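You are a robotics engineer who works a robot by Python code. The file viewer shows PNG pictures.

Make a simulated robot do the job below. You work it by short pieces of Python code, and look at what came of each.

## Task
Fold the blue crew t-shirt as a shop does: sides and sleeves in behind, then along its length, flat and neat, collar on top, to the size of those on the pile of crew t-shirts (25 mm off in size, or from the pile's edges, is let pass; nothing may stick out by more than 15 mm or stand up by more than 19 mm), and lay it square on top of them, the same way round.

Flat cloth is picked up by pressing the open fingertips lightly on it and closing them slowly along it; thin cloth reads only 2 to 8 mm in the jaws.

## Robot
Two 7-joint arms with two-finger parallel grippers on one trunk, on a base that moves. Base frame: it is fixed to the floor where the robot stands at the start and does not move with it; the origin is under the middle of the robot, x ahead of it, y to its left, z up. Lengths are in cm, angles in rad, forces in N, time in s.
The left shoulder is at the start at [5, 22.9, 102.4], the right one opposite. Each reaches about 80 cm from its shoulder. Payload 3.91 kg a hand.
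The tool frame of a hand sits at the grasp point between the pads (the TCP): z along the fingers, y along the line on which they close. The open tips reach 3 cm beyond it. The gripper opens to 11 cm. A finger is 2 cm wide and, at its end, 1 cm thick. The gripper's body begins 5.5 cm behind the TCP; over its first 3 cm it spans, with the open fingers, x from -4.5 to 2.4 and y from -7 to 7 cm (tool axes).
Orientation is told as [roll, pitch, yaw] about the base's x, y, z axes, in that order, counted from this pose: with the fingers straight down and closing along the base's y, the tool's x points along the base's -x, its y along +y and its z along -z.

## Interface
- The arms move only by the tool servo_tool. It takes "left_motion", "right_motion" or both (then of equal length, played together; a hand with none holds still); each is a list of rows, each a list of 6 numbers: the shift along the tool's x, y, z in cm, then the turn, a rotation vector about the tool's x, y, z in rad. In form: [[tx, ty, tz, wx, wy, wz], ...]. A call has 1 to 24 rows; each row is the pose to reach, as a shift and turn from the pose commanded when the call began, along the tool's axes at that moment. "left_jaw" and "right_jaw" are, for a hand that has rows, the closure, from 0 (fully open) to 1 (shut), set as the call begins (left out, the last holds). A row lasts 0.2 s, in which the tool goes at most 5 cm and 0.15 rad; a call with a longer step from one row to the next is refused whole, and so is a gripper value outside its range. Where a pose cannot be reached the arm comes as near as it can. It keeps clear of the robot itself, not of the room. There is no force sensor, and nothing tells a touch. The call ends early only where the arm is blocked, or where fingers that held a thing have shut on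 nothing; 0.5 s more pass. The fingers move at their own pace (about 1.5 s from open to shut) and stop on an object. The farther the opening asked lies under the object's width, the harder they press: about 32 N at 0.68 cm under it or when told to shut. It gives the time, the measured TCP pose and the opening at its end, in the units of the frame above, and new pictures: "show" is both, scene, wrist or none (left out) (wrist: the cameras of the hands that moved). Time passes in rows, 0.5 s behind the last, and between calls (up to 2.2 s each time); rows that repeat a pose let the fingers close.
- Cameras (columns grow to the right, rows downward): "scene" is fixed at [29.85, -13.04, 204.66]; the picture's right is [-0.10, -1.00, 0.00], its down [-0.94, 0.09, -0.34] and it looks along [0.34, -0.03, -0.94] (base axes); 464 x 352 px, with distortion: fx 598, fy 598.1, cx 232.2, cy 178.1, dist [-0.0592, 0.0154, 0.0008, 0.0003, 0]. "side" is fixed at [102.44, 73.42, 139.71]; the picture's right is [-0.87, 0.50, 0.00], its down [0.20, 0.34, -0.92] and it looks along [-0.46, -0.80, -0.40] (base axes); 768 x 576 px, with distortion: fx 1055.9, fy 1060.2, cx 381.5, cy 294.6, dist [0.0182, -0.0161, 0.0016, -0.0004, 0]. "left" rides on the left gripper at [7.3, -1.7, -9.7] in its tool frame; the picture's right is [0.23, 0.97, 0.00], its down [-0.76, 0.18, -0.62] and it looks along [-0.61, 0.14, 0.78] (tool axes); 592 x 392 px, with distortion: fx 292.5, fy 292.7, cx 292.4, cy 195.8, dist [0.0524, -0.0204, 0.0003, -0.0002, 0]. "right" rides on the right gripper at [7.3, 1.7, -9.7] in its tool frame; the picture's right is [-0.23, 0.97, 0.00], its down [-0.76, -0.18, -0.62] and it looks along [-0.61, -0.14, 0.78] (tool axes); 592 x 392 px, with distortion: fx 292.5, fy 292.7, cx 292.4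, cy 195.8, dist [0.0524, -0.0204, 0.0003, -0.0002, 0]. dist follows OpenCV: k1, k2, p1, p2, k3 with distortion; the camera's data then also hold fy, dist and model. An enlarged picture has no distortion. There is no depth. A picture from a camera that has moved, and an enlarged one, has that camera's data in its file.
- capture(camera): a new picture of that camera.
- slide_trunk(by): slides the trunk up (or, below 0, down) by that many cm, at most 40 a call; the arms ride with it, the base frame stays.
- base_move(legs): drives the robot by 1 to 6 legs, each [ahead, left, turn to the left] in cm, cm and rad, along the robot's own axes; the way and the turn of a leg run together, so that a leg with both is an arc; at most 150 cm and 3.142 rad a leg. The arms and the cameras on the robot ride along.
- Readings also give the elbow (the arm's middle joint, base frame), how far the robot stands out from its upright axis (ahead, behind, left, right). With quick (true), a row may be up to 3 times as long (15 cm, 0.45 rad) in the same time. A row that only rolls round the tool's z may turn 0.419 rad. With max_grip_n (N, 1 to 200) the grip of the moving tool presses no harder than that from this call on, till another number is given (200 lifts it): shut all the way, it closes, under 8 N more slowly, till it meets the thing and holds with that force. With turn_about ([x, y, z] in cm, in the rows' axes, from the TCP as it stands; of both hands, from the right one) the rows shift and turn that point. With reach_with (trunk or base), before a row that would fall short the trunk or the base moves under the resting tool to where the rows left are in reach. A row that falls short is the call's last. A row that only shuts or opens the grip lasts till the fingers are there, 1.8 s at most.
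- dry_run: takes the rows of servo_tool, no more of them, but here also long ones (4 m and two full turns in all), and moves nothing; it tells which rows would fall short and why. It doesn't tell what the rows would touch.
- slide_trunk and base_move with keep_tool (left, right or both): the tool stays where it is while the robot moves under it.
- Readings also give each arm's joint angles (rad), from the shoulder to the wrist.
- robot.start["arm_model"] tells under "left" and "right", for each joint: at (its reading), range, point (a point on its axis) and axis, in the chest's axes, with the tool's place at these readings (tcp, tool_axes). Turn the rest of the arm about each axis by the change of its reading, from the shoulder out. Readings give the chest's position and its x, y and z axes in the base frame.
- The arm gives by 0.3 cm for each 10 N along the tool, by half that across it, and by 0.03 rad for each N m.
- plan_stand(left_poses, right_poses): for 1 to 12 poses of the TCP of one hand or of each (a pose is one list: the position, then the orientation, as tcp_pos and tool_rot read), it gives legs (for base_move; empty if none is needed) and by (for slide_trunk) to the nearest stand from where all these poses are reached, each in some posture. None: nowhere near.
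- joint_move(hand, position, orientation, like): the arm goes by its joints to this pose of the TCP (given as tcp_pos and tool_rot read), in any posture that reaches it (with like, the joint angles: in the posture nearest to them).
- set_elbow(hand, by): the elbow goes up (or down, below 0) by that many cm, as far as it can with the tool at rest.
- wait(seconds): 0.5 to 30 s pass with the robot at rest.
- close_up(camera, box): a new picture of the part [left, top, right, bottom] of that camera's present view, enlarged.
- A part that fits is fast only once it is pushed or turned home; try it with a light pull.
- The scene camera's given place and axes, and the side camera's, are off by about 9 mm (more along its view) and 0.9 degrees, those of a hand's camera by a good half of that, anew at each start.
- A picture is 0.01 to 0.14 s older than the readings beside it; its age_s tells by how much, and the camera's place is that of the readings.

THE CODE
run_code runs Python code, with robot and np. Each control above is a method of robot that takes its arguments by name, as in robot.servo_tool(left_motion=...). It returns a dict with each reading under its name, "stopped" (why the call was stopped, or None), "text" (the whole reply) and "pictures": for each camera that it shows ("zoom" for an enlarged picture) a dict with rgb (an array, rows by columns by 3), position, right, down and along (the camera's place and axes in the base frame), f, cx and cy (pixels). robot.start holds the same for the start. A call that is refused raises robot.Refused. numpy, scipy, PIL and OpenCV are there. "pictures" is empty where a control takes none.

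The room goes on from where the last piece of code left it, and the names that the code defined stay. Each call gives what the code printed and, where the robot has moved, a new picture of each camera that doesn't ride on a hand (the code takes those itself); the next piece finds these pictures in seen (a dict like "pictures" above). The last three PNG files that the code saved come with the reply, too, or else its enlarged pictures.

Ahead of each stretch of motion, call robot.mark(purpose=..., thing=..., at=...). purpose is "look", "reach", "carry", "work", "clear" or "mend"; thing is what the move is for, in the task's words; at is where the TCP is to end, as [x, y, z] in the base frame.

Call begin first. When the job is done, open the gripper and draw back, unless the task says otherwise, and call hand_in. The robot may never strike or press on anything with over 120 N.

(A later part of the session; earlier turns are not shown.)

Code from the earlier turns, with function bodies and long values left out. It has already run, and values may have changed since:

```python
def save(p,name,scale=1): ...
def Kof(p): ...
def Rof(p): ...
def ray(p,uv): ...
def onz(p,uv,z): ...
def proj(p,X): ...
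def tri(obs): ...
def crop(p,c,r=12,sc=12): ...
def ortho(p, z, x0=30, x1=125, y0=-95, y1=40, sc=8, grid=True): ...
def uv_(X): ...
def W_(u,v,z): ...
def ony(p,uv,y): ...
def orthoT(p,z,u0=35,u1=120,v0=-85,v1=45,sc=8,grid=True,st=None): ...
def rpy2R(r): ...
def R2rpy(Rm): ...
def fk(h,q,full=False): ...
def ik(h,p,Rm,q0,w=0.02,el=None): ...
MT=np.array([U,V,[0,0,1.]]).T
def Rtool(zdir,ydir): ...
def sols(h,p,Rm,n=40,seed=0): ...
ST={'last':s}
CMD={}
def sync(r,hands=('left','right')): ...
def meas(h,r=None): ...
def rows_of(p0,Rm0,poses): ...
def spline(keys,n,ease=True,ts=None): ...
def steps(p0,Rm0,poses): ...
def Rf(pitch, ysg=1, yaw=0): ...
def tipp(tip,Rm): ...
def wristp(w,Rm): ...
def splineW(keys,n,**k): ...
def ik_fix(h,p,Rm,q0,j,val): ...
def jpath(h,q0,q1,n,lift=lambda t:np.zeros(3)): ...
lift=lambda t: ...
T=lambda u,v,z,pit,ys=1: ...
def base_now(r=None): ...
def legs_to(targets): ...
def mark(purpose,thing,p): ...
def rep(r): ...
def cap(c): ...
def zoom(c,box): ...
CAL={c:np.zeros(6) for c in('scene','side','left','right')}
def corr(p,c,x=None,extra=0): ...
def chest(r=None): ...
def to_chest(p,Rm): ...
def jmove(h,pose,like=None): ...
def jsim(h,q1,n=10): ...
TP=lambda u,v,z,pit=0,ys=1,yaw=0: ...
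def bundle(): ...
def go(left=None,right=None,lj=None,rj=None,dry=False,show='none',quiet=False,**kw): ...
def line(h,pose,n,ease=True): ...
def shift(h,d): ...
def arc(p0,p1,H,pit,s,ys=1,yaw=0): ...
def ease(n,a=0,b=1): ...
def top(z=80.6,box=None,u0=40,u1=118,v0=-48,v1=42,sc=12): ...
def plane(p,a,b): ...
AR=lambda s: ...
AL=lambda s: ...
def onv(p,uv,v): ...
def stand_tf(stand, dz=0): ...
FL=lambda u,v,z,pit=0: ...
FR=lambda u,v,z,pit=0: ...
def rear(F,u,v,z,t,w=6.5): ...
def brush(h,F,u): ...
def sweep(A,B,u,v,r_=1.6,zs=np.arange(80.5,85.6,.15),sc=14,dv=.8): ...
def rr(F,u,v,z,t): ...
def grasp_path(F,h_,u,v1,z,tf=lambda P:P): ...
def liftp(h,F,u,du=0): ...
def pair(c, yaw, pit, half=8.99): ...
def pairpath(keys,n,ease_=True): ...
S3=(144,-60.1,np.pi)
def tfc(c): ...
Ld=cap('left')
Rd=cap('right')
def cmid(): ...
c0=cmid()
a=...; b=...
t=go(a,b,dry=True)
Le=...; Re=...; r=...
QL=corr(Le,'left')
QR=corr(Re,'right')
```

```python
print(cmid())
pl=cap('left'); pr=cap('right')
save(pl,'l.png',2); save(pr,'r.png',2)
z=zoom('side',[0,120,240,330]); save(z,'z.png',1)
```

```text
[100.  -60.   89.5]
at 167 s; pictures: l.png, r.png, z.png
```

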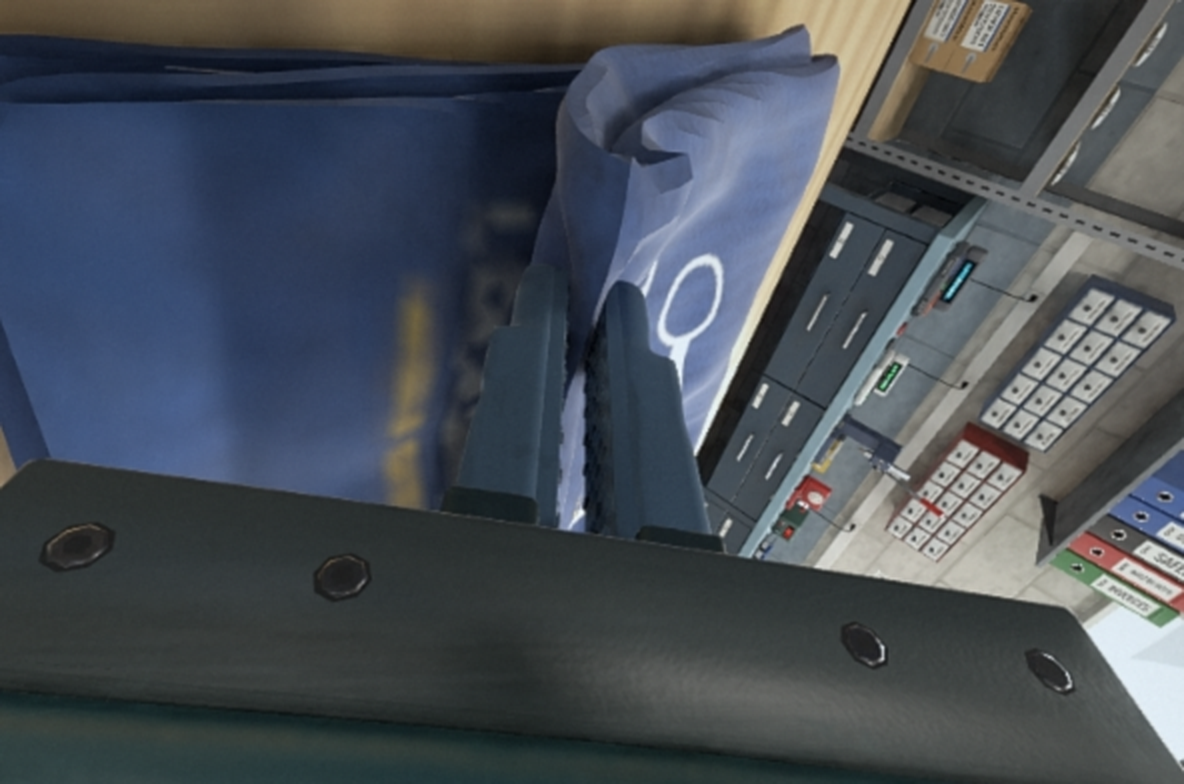

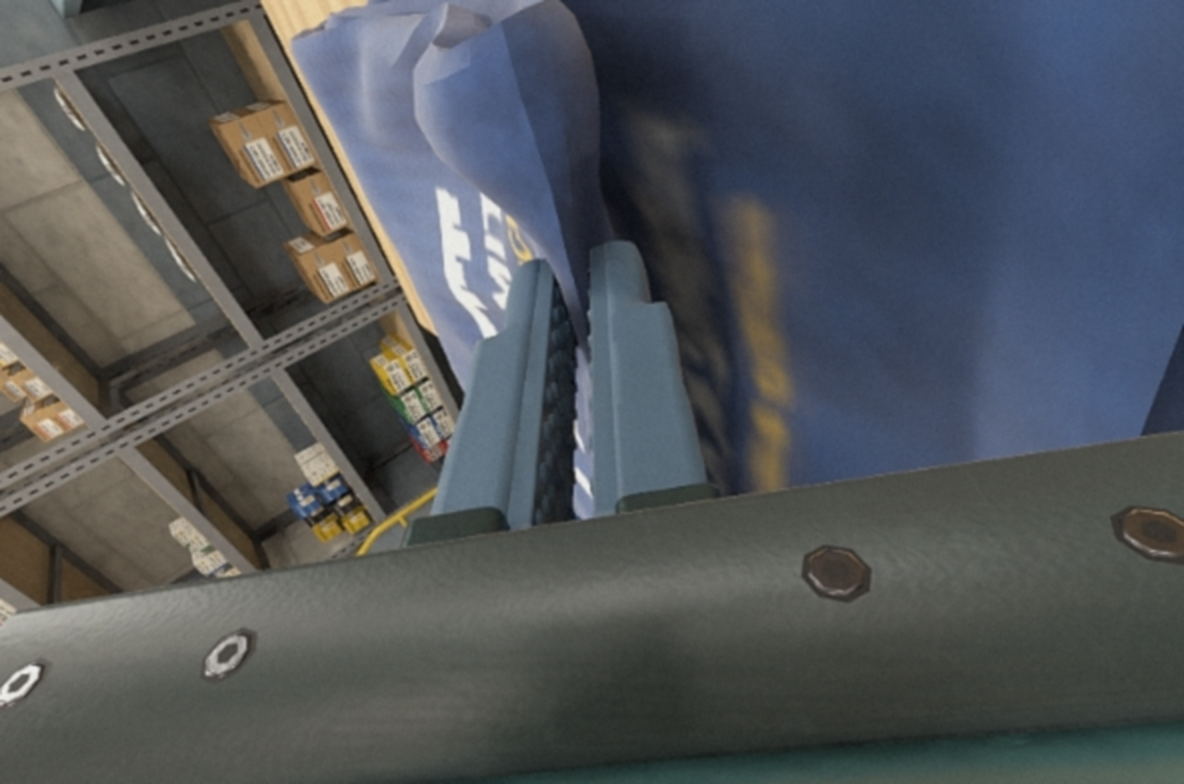

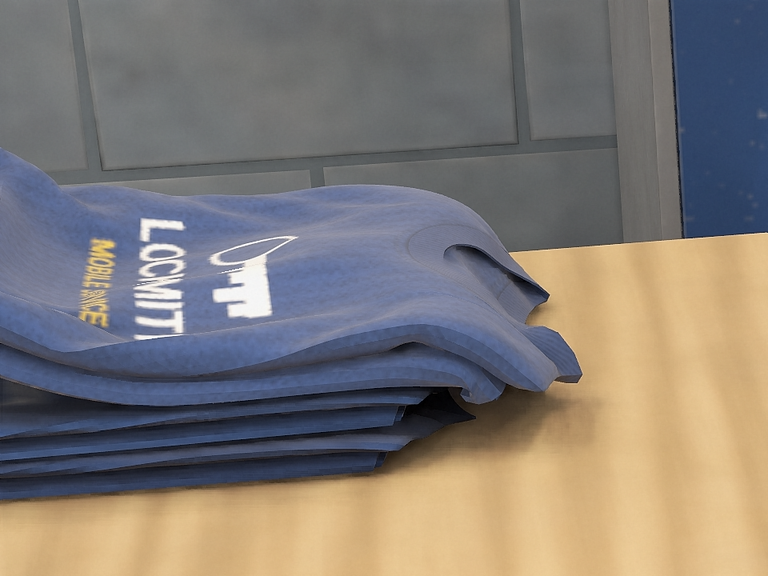

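```python
for pit in (-58,-65,-70):
    a,b=pairpath([(cmid(),-.9,-52),([104.2,-59.5,87.6],-.9,(pit-52)/2),([106.6,-59.3,85.7],-.9,pit)],10)
    go(a,b,dry=True)
print(ST['last']['text'])
```

```text
every row is in reach {'left': array([0.96, 0.01]), 'right': array([0.96, 0.01])}
every row is in reach {'left': array([1.03, 0.03]), 'right': array([1.03, 0.03])}
every row is in reach {'left': array([1.12, 0.04]), 'right': array([1.12, 0.04])}
time_s: 166.8
left_tcp_pos: [80.81, -93.3, 91.34]
left_tool_rot: [0.908, -0.002, 1.293]
left_width: 0.68
left_joint angles: [1.243, 0.49, -2.108, 2.058, 0.051, -1.463, 0.457]
left_elbow: [84.21, -122.0, 116.42]
right_tcp_pos: [85.69, -76.13, 91.42]
right_tool_rot: [-0.904, 0.0, -1.85]
right_width: 0.62
right_joint angles: [1.159, 0.497, -2.011, 2.053, 0.037, -1.51, 0.391]
right_elbow: [103.79, -52.6, 114.41]
left joints allow a turn about the tool's z of: [3.84, -3.84]
right joints allow a turn about the tool's z of: [3.84, -4.014]
trunk travel left (down, up): [-48.5, 1.8]
robot x, y, heading: [123.94, -95.41, 2.877]
stands out: [45.0, 30.0, 43.0, 43.0]
chest position: [123.76, -95.43, 126.46]
chest axes: [[-0.9655, 0.2604, -0.0001], [-0.2604, -0.9655, -0.0001], [-0.0001, -0.0001, 1.0]]
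at 167 s; pictures: scene, side
```

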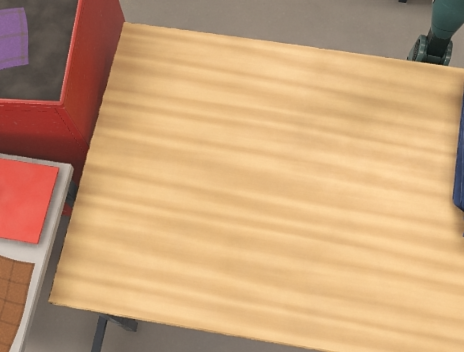

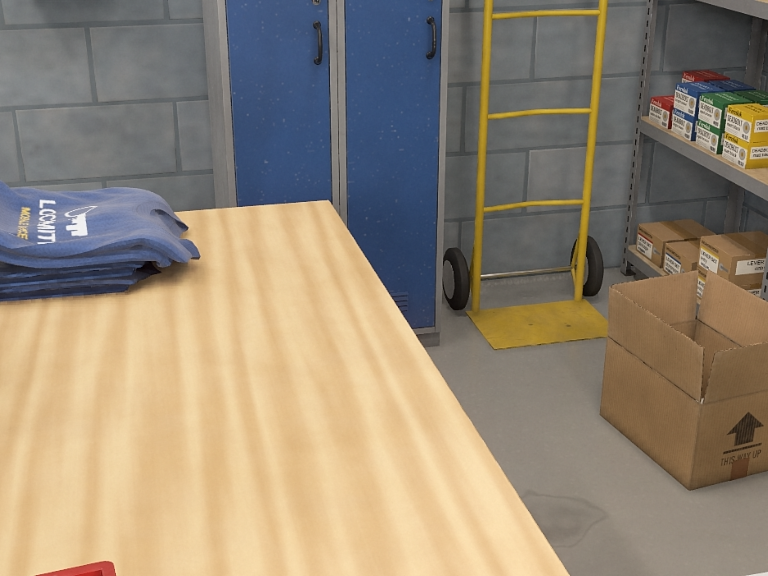

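```python
mark('carry','blue crew t-shirt',[109.3,-59.3,87])
a,b=pairpath([(cmid(),-.9,-52),([104.2,-59.4,87.8],-.9,-59),([106.6,-59.2,85.8],-.9,-66)],10)
r=go(a,b)
pl=cap('left'); pr=cap('right')
save(pl,'l.png',2); save(pr,'r.png',2)
z=zoom('side',[0,120,240,330]); save(z,'z.png',1)
```

```text
t 169.6 stopped None base [144.52 -59.83   3.14] chest z 126.52
  left tips [106.46 -68.19  85.82] z [-0.91  0.01 -0.4 ] y [-0.4   0.    0.91] w 0.68 elbow [117.57 -94.1  107.5 ] q [ 0.89  0.43 -2.15  1.97 -0.47 -1.72  0.51]
  right tips [106.76 -50.28  85.86] z [-0.91  0.01 -0.41] y [ 0.41 -0.01 -0.91] w 0.6 elbow [118.55 -24.38 107.1 ] q [ 0.86  0.47 -2.12  1.99 -0.49 -1.72  0.48]
  err left [0.01 0.   0.01] [0.003, 0.003, 0.003]
  err right [ 0.02 -0.07  0.07] [-0.002, -0.003, 0.0]
at 170 s; pictures: scene, side, l.png, r.png, z.png
```

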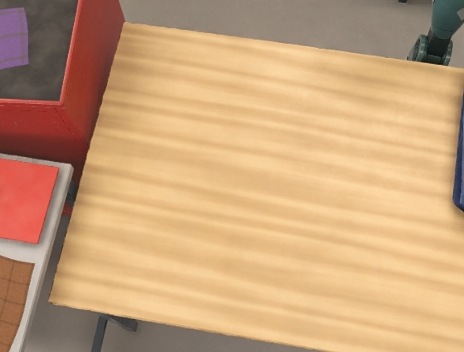

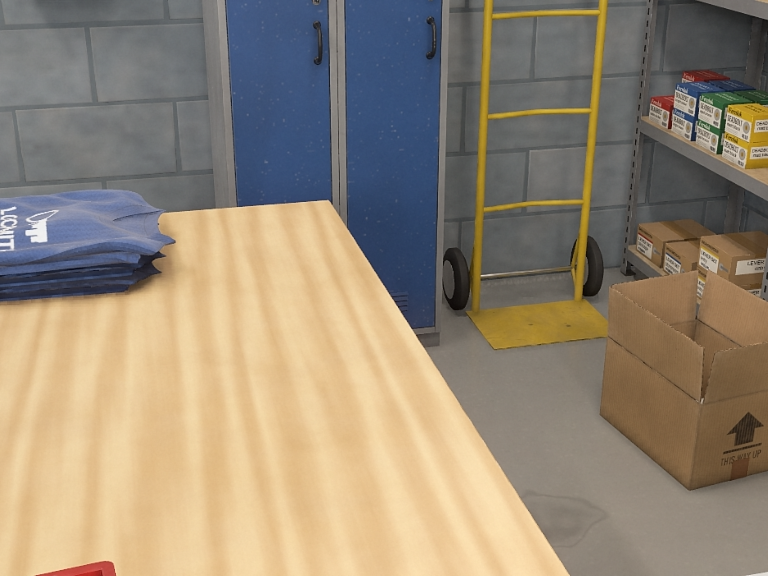

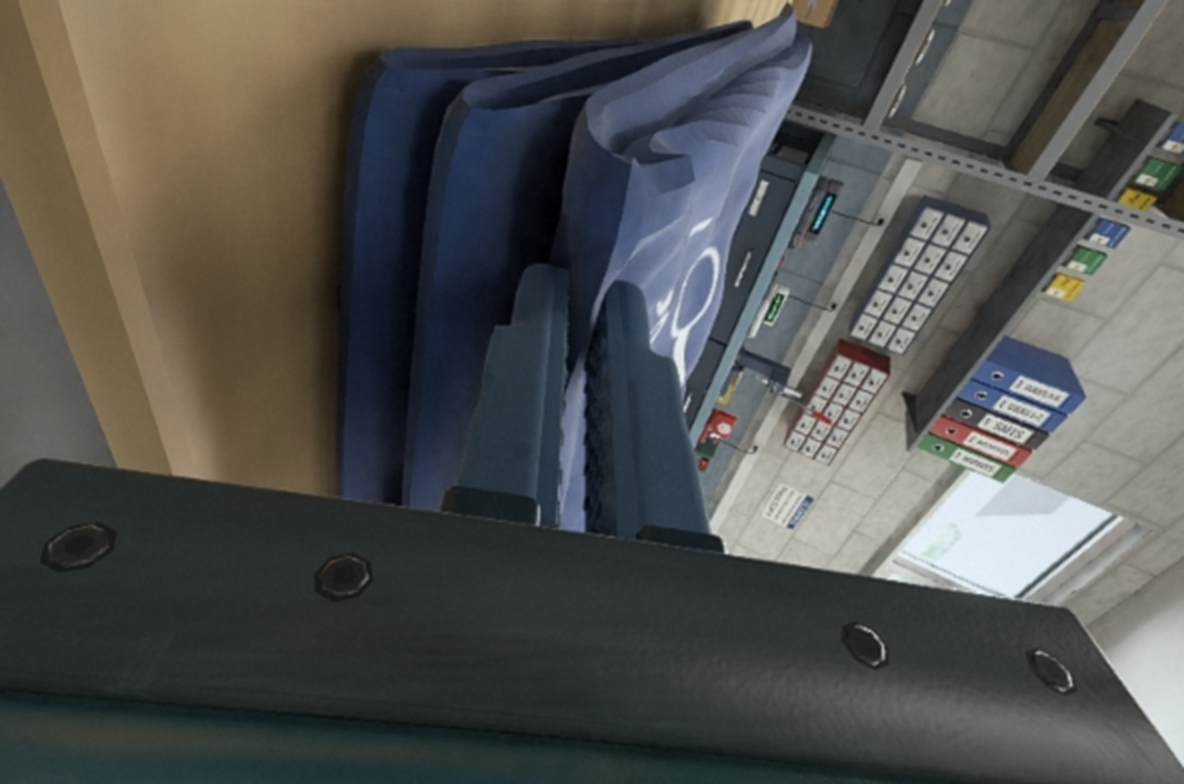

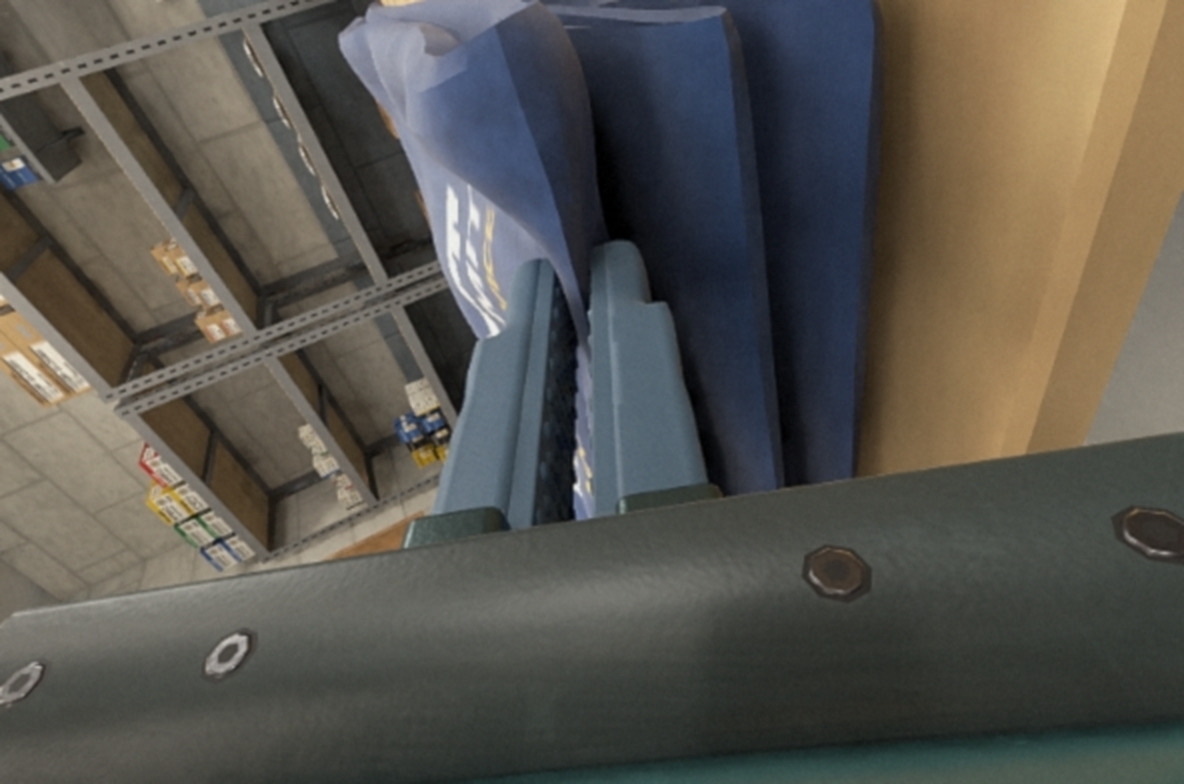

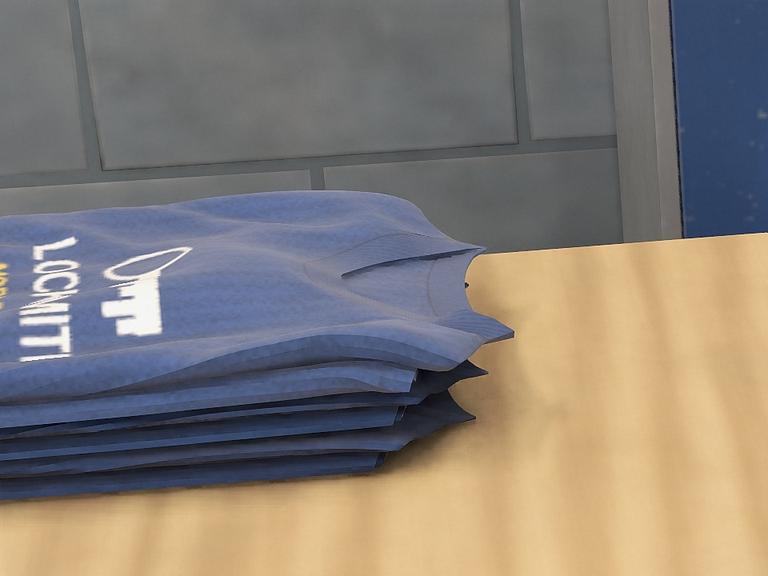

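```python
z=zoom('side',[60,170,190,300]); save(z,'z.png',1)
zs=zoom('scene',[400,50,464,250]); save(zs,'zs.png',1)
print(z['rgb'].shape, zs['rgb'].shape, CAL.keys())
z0=zoom('side',[0,120,240,330]); q=corr(z0,'side')
for n,uv,v in(('mine +v neck',(513,335),-51.9),('pile2 neck',(486,373),-51.9),('pile1 neck',(475,418),-51.9),('mine -v neck',(486,249),-66.4),('pile2 -v neck',(468,285),-66.4),
   ('my shoulder',(450,370),-45.3),('my hem',(412,390),-45.3),('p2 hem',(396,425),-45.5),('p1 hem',(378,468),-45.5)):
    print(n,onv(q,uv,v))
ql=corr(pl,'left'); qr=corr(pr,'right')
def onu(p,uv,u):
    o,d=ray(p,uv);o=MT.T@o;d=MT.T@d;return o+d*(u-o[0])/d[0]
def oz(p,uv,zz): return MT.T@onz(p,uv,zz)
print('left cam',MT.T@ql['position'],'right cam',MT.T@qr['position'])
for n,uv in(('p1 corner',(385,50)),('p2 corner',(465,88)),('mine corner low',(590,100)),('mine nose',(632,160)),('mine nose2',(690,155))):
    print(n,[np.round(onu(ql,np.array(uv)/2,u),1) for u in(106,108,109.3)])
for n,uv in(('p2 corner',(728,10)),('mine nose',(497,27)),('mine nose 2',(540,0)),('n3',(415,68))):
    print(n,[np.round(onu(qr,np.array(uv)/2,u),1) for u in(106,108,109.3)])
```

```text
(576, 768, 3) (354, 464, 3) dict_keys(['scene', 'side', 'left', 'right'])
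mine +v neck [ 71.59 -51.9   84.82]
pile2 neck [ 73.2  -51.9   82.81]
pile1 neck [ 74.02 -51.9   80.29]
mine -v neck [ 71.9 -66.4  84.9]
pile2 -v neck [ 73.13 -66.4   82.81]
my shoulder [ 75.25 -45.3   85.71]
my hem [ 77.25 -45.3   84.83]
p2 hem [ 78.24 -45.5   82.93]
p1 hem [ 79.38 -45.5   80.66]
left cam [118.61 -75.62  89.52] right cam [118.64 -43.76  89.47]
p1 corner [array([106. , -72.1,  79.7]), array([108. , -72.6,  81.2]), array([109.3, -73. ,  82.2])]
p2 corner [array([106. , -71.9,  81.8]), array([108. , -72.5,  83. ]), array([109.3, -72.9,  83.8])]
mine corner low [array([106. , -72.6,  84.8]), array([108. , -73.1,  85.5]), array([109.3, -73.4,  86. ])]
mine nose [array([106. , -71.8,  86. ]), array([108. , -72.4,  86.6]), array([109.3, -72.8,  86.9])]
mine nose2 [array([106. , -72.3,  87.2]), array([108. , -72.8,  87.6]), array([109.3, -73.1,  87.8])]
p2 corner [array([106. , -46. ,  80.9]), array([108. , -45.6,  82.2]), array([109.3, -45.4,  83.1])]
mine nose [array([106. , -44.9,  85.9]), array([108. , -44.7,  86.5]), array([109.3, -44.6,  86.8])]
mine nose 2 [array([106. , -44.7,  85. ]), array([108. , -44.6,  85.7]), array([109.3, -44.5,  86.1])]
n3 [array([106. , -45.1,  87.6]), array([108. , -44.9,  87.9]), array([109.3, -44.8,  88.1])]
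at 170 s; pictures: z.png, zs.png
```

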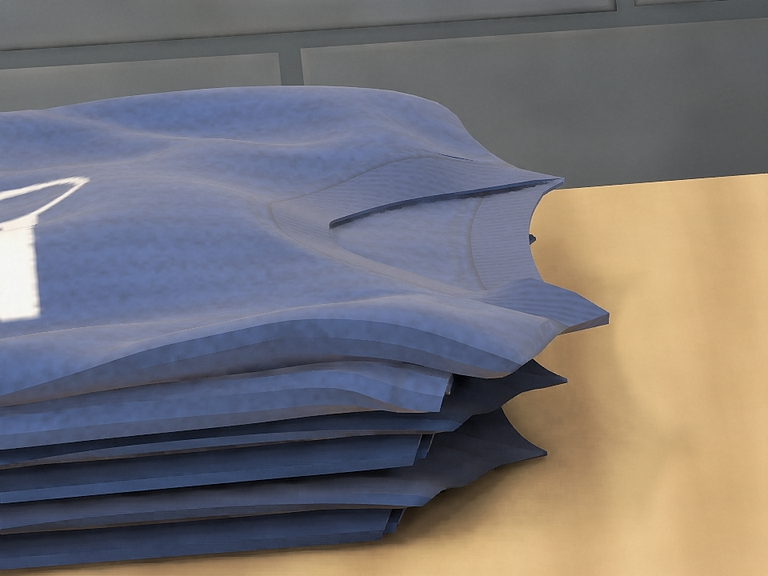

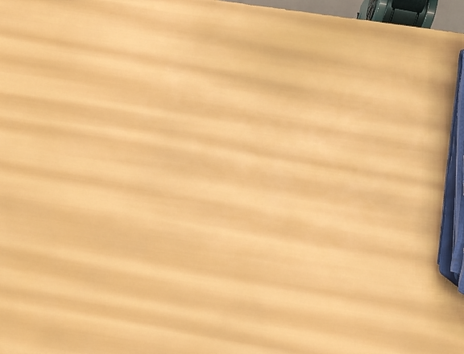

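```python
c1=np.array([107.8,-59.45,85.45]); pit=-70
a,b=pairpath([(cmid(),-.9,-66),(c1,-.9,pit)],3)
go(a,b,dry=True)
yup=np.array([-np.cos(np.radians(70)),0,np.sin(np.radians(70))])
keys=[(c1,-.9,pit),(c1+1.5*yup+[.4,0,0],-.9,pit),(c1+1.5*yup+[4.2,0,.5],-.9,-66),([112.3,-59.45,93],-.9,-45),([108.5,-59.45,100],-.9,-15)]
a2,b2=pairpath(keys,18)
go(a2,b2,dry=True)
for k in range(0,18): 
    p,R_=a2[k]; print(np.round(p+3*R_[:,2],1),np.round(R_[:,2],2))
```

```text
every row is in reach {'left': array([0.56, 0.03]), 'right': array([0.56, 0.03])}
left hand would fall short: row 3, 4, 5, 6 (row 3: the arm would meet the robot's body; short by 0.7 cm and 0.017 rad; another posture of the arm reaches the last pose; with reach_with the robot looks for a place from which the rows are in reach)
right hand would fall short: row 3, 4, 5, 6, 7 (row 3: the arm would meet the robot's body; short by 1.1 cm and 0.017 rad; another posture of the arm reaches the last pose; with reach_with the robot looks for a place from which the rows are in reach) {'left': array([2.27, 0.08]), 'right': array([2.27, 0.08])}
[107.5 -68.4  86.8] [-0.94  0.01 -0.34]
[108.5 -68.4  87.1] [-0.94  0.01 -0.35]
[110.8 -68.4  87.2] [-0.92  0.01 -0.39]
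[111.5 -68.4  87.6] [-0.9   0.01 -0.43]
[111.7 -68.4  88.3] [-0.88  0.01 -0.48]
[111.9 -68.4  89.3] [-0.85  0.01 -0.53]
[112.1 -68.4  90.6] [-0.81  0.01 -0.59]
[112.1 -68.4  91.8] [-0.76  0.01 -0.65]
[112.2 -68.4  93. ] [-0.71  0.01 -0.71]
[112.1 -68.4  94. ] [-0.66  0.01 -0.76]
[111.8 -68.4  95. ] [-0.6   0.01 -0.8 ]
[111.5 -68.4  95.9] [-0.54  0.01 -0.84]
[111.  -68.4  96.8] [-0.49  0.01 -0.87]
[110.5 -68.4  97.6] [-0.43  0.01 -0.9 ]
[109.9 -68.4  98.4] [-0.38  0.01 -0.92]
[109.3 -68.4  99. ] [-0.34  0.01 -0.94]
[108.8 -68.4  99.6] [-0.29  0.   -0.96]
[108.4 -68.4 100. ] [-0.26  0.   -0.97]
at 170 s; pictures: scene, side
```

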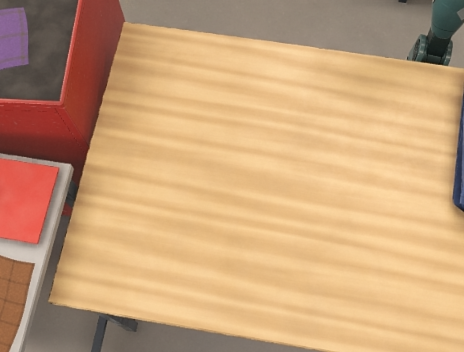

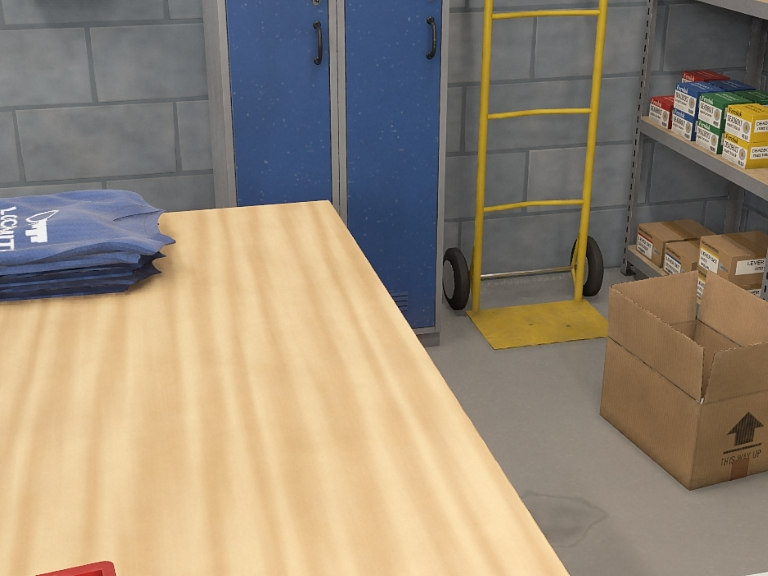

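```python
c1=np.array([107.8,-59.45,85.45]); pit=-65
a,b=pairpath([(cmid(),-.9,-66),(c1,-.9,pit)],3)
go(a,b,dry=True)
yup=np.array([-np.cos(np.radians(65)),0,np.sin(np.radians(65))])
c2=c1+1.45*yup+[.3,0,0]
ao,bo=pairpath([(c1,-.9,pit),(c2,-.9,pit)],3)
keys=[(c2,-.9,pit),([111,-59.45,86.7],-.9,-54),([111.3,-59.45,92],-.9,-42),([108.5,-59.45,100],-.9,-15)]
a2,b2=pairpath(keys,14)
go(a+ao+a2,b+bo+b2,dry=True)
for p,R_ in ao+a2: print(np.round(p+3*R_[:,2],1),np.round(R_[:,2],2),np.round(p+3*R_[:,2]-1.75*R_[:,1],1))
```

```text
every row is in reach {'left': array([0.5 , 0.01]), 'right': array([0.5 , 0.01])}
every row is in reach {'left': array([2.62, 0.08]), 'right': array([2.62, 0.08])}
[107.6 -68.4  85.8] [-0.91  0.01 -0.42] [108.3 -68.5  84.3]
[107.4 -68.4  86.4] [-0.91  0.01 -0.42] [108.2 -68.5  84.8]
[107.3 -68.4  86.8] [-0.91  0.01 -0.42] [108.1 -68.5  85.2]
[108.4 -68.4  86.7] [-0.89  0.01 -0.46] [109.2 -68.5  85.2]
[109.6 -68.4  86.7] [-0.86  0.01 -0.5 ] [110.4 -68.5  85.2]
[110.5 -68.4  86.7] [-0.83  0.01 -0.55] [111.5 -68.5  85.2]
[110.9 -68.4  86.8] [-0.8   0.01 -0.61] [112.  -68.5  85.4]
[111.1 -68.4  88.5] [-0.75  0.01 -0.66] [112.2 -68.5  87.1]
[111.1 -68.4  90.9] [-0.7   0.01 -0.71] [112.4 -68.5  89.7]
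[111.1 -68.4  92.7] [-0.64  0.01 -0.77] [112.5 -68.5  91.6]
[111.  -68.4  94.3] [-0.58  0.01 -0.81] [112.4 -68.5  93.2]
[110.7 -68.4  95.7] [-0.52  0.01 -0.85] [112.2 -68.5  94.8]
[110.3 -68.4  96.9] [-0.46  0.01 -0.89] [111.8 -68.5  96.1]
[109.8 -68.4  98. ] [-0.4   0.01 -0.92] [111.4 -68.5  97.3]
[109.3 -68.4  98.9] [-0.34  0.01 -0.94] [110.9 -68.5  98.3]
[108.8 -68.4  99.5] [-0.3   0.   -0.95] [110.5 -68.5  99. ]
[108.4 -68.4 100. ] [-0.26  0.   -0.97] [110.  -68.5  99.5]
at 170 s; pictures: scene, side
```

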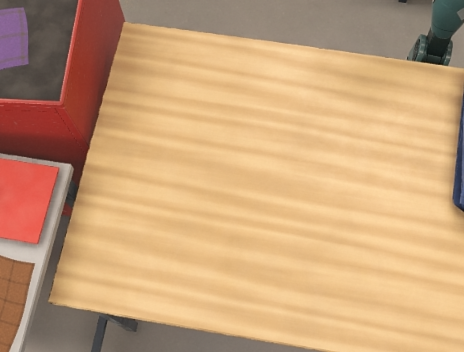

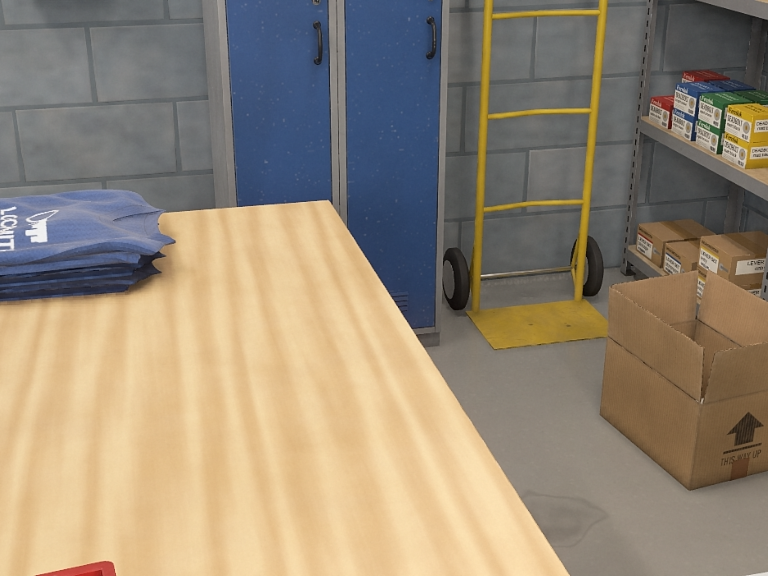

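```python
mark('carry','blue crew t-shirt',[110.5,-59.45,86.7])
r=go(a,b,quiet=True)
mark('clear','blue crew t-shirt',[113.5,-59.45,89.5])
a2,b2=pairpath([(c2,-.9,pit),([110.2,-59.45,86.7],-.9,-57),([111.2,-59.45,87.2],-.9,-52)],5)
go(ao+a2,bo+b2,dry=True)
r=go(ao+a2,bo+b2,lj=3.5,rj=3.5)
pl=cap('left'); pr=cap('right')
save(pl,'l.png',2); save(pr,'r.png',2)
z=zoom('side',[0,120,240,330]); save(z,'z.png',1)
```

```text
err left [0.04 0.01 0.08] [0.0, 0.002, 0.003]
  err right [ 0.02 -0.04  0.03] [0.002, 0.002, 0.003]
every row is in reach {'left': array([0.95, 0.06]), 'right': array([0.95, 0.06])}
t 173.3 stopped None base [144.52 -59.83   3.14] chest z 126.41
  left tips [111.08 -68.4   87.22] z [-0.79  0.02 -0.62] y [-0.62  0.01  0.79] w 3.48 elbow [118.79 -96.37 107.59] q [ 0.86  0.51 -2.04  2.2  -0.27 -1.73  0.36]
  right tips [111.43 -50.56  87.27] z [-0.79  0.01 -0.61] y [ 0.61 -0.01 -0.79] w 3.51 elbow [120.32 -22.53 106.59] q [ 0.8   0.54 -1.98  2.21 -0.32 -1.75  0.32]
  err left [0.02 0.02 0.02] [0.005, -0.002, -0.001]
  err right [ 0.09 -0.08  0.06] [-0.002, 0.003, 0.003]
at 173 s; pictures: scene, side, l.png, r.png, z.png
```

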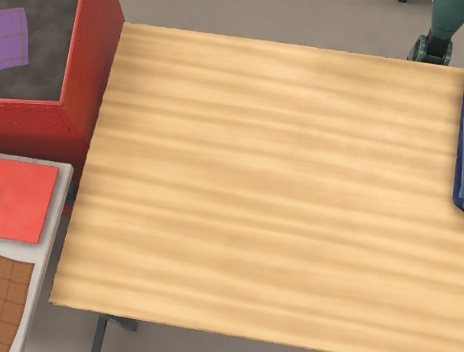

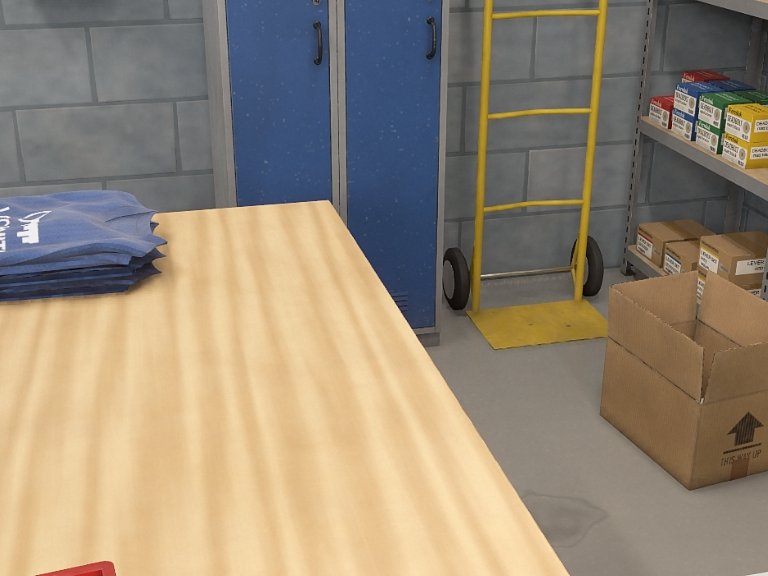

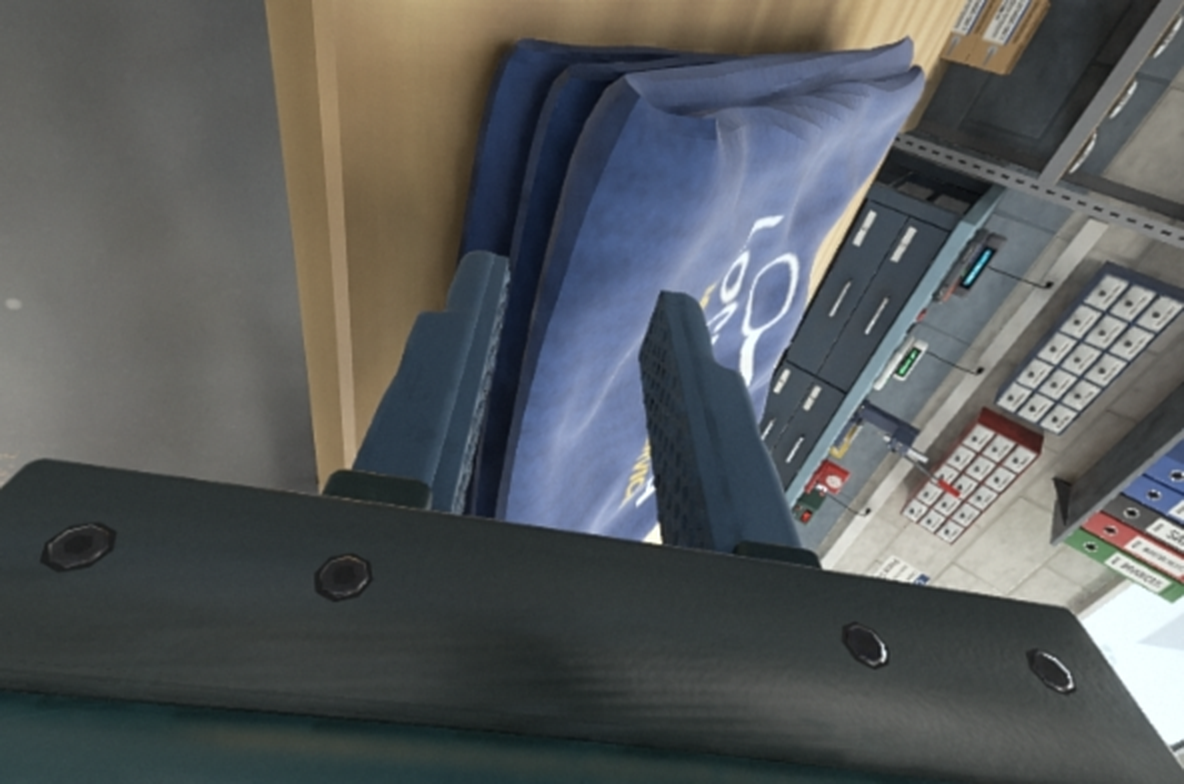

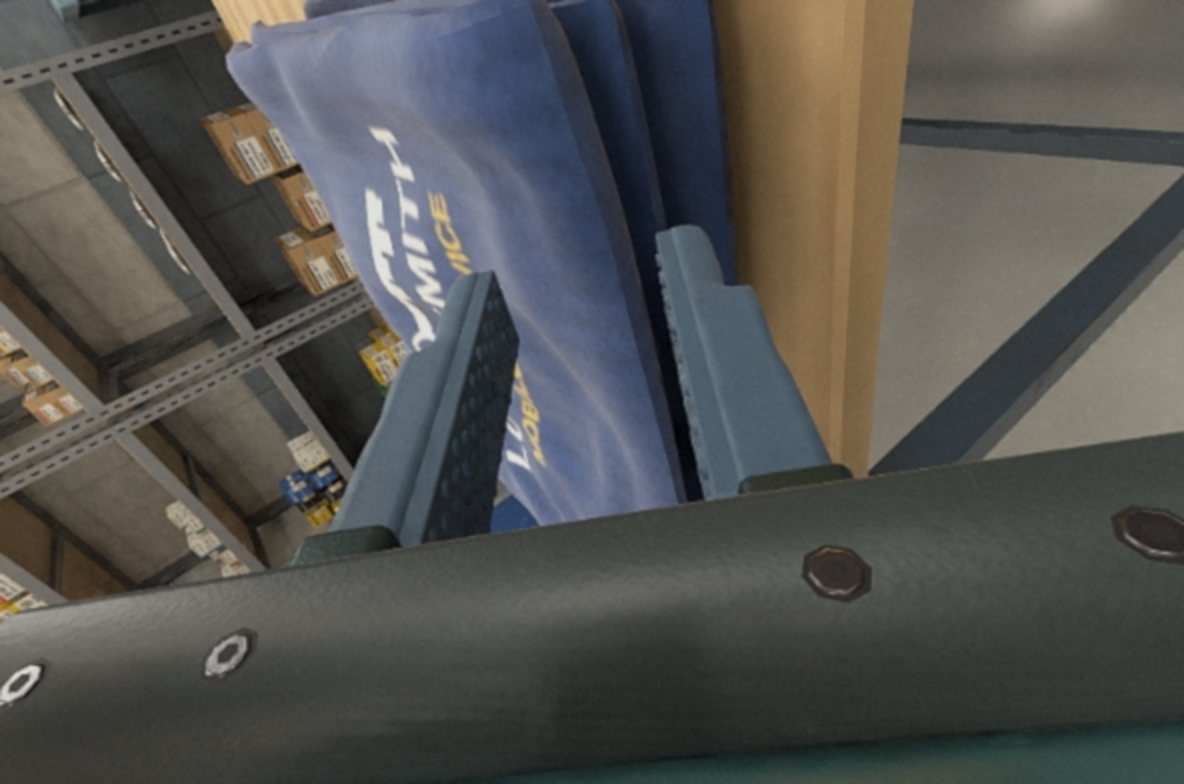

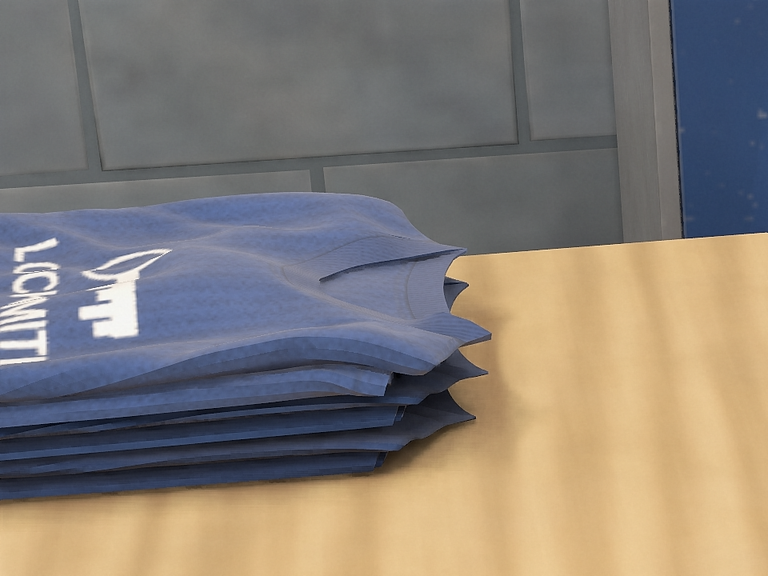

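```python
VW=[('left',pl),('right',pr)]
ql=corr(pl,'left'); qr=corr(pr,'right'); zs0=z; qs=corr(z,'side')
print('left cam',MT.T@ql['position'],'right cam',MT.T@qr['position'])
for n,uv in(('corner nose',(628,80)),('top a',(660,110)),('top b',(718,117)),('top c',(760,105)),('shoulder',(918,68)),('hem',(908,40))):
    print(n,[np.round(onv(ql,np.array(uv)/2,v),1) for v in(-72,-72.7,-73.4)])
for n,uv,v in(('+v tube top',(320,338),-46.5),('+v tube side',(320,352),-45.3),('+v tube bottom',(320,366),-45.5),('-v hump',(320,193),-71.5),('-v hump',(320,193),-70),('-v low',(100,212),-71.5),('neck',(492,337),-51.9),('neck-',(467,251),-66.4),('pile top edge',(320,398),-45.5)):
    print(n,onv(qs,uv,v))
zl=zoom('left',[230,0,480,170]); save(zl,'zl.png')
zr=zoom('right',[100,0,380,190]); save(zr,'zr.png')
z2=zoom('side',[0,170,180,305]); save(z2,'z.png')
```

```text
left cam [121.94 -75.9   93.82] right cam [122.1  -43.99  93.59]
corner nose [array([104.3, -72. ,  82.8]), array([107.5, -72.7,  84.8]), array([110.6, -73.4,  86.8])]
top a [array([106. , -72. ,  85.1]), array([108.9, -72.7,  86.7]), array([111.7, -73.4,  88.3])]
top b [array([104.2, -72. ,  86.1]), array([107.4, -72.7,  87.5]), array([110.6, -73.4,  88.9])]
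top c [array([100.4, -72. ,  85.8]), array([104.3, -72.7,  87.2]), array([108.1, -73.4,  88.7])]
shoulder [array([ 69. , -72. ,  84.2]), array([ 78.5, -72.7,  85.9]), array([ 88. , -73.4,  87.7])]
hem [array([ 41.3, -72. ,  76.8]), array([ 55.8, -72.7,  79.9]), array([ 70.3, -73.4,  82.9])]
+v tube top [ 81.48 -46.5   87.7 ]
+v tube side [ 81.54 -45.3   87.39]
+v tube bottom [ 81.63 -45.5   86.57]
-v hump [ 80.85 -71.5   87.56]
-v hump [ 80.83 -70.    88.02]
-v low [ 93.16 -71.5   87.58]
neck [ 72.7  -51.9   84.82]
neck- [ 72.99 -66.4   84.89]
pile top edge [ 81.83 -45.5   84.84]
at 173 s; pictures: zl.png, zr.png, z.png
```

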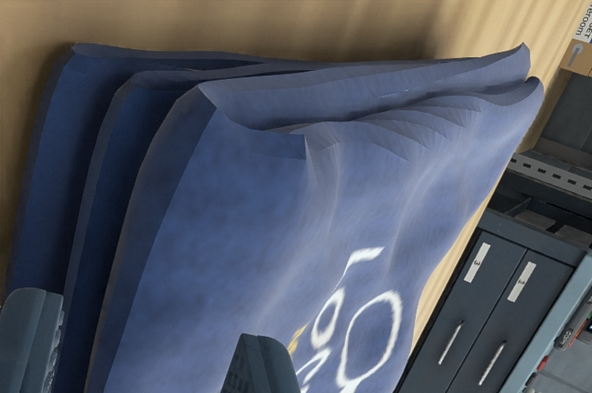

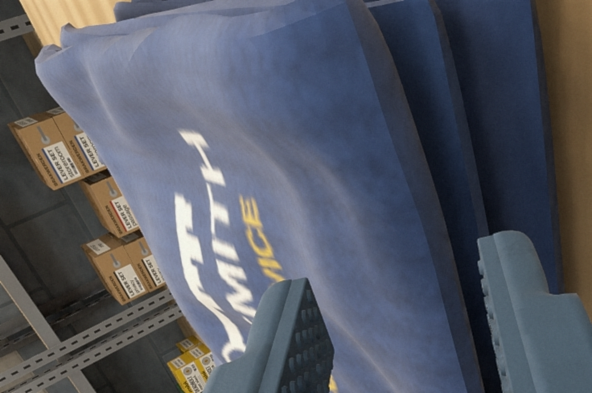

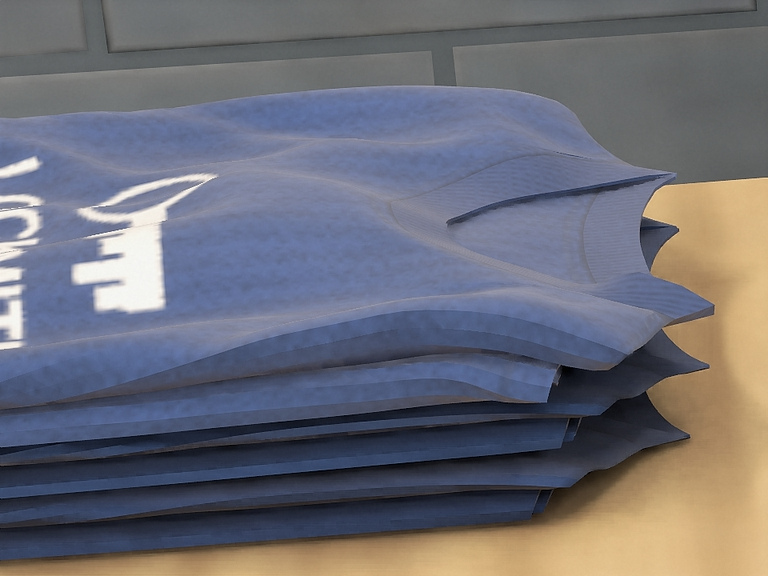

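```python
def hands(u,z,pit,vl,vr,ur=None): return TP(u,vl,z,pit,-1,0),TP(u if ur is None else ur,vr,z,pit,1,0)
k1=hands(111.2,92,-42,-68.8,-50); k2=hands(104,102,-12,-71.8,-46.8)
a=spline([CMD['left'],k1[0],k2[0]],10); b=spline([CMD['right'],k1[1],k2[1]],10)
t=go(a,b,dry=True)
assert 'every row' in t
mark('clear','blue crew t-shirt',[104.6,-59.3,105])
r=go(a,b,lj=6,rj=6)
pl=cap('left'); pr=cap('right')
save(pl,'l.png',2); save(pr,'r.png',2)
ql=corr(pl,'left'); qr=corr(pr,'right')
save(np.hstack([orthoT(ql,86.3,66,116,-80,-40,16),orthoT(qr,86.3,66,116,-80,-40,16)]),'o.png')
```

```text
every row is in reach {'left': array([2.26, 0.08]), 'right': array([2.26, 0.08])}
t 175.8 stopped None base [144.52 -59.83   3.14] chest z 126.5
  left tips [104.05 -71.78 102.09] z [-0.21  0.   -0.98] y [-0.98  0.    0.21] w 5.98 elbow [ 115.34 -100.73  118.61] q [ 1.23  0.68 -1.3   2.14  1.17 -1.71 -0.2 ]
  right tips [104.1  -46.87 102.08] z [-0.2  -0.   -0.98] y [ 0.98  0.   -0.2 ] w 6.01 elbow [116.05 -18.19 118.3 ] q [ 1.21  0.71 -1.28  2.15  1.17 -1.72 -0.22]
  err left [0.05 0.01 0.09] [0.002, 0.002, -0.001]
  err right [ 0.09 -0.06  0.09] [-0.002, -0.005, 0.002]
at 176 s; pictures: scene, side, l.png, r.png, o.png
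```

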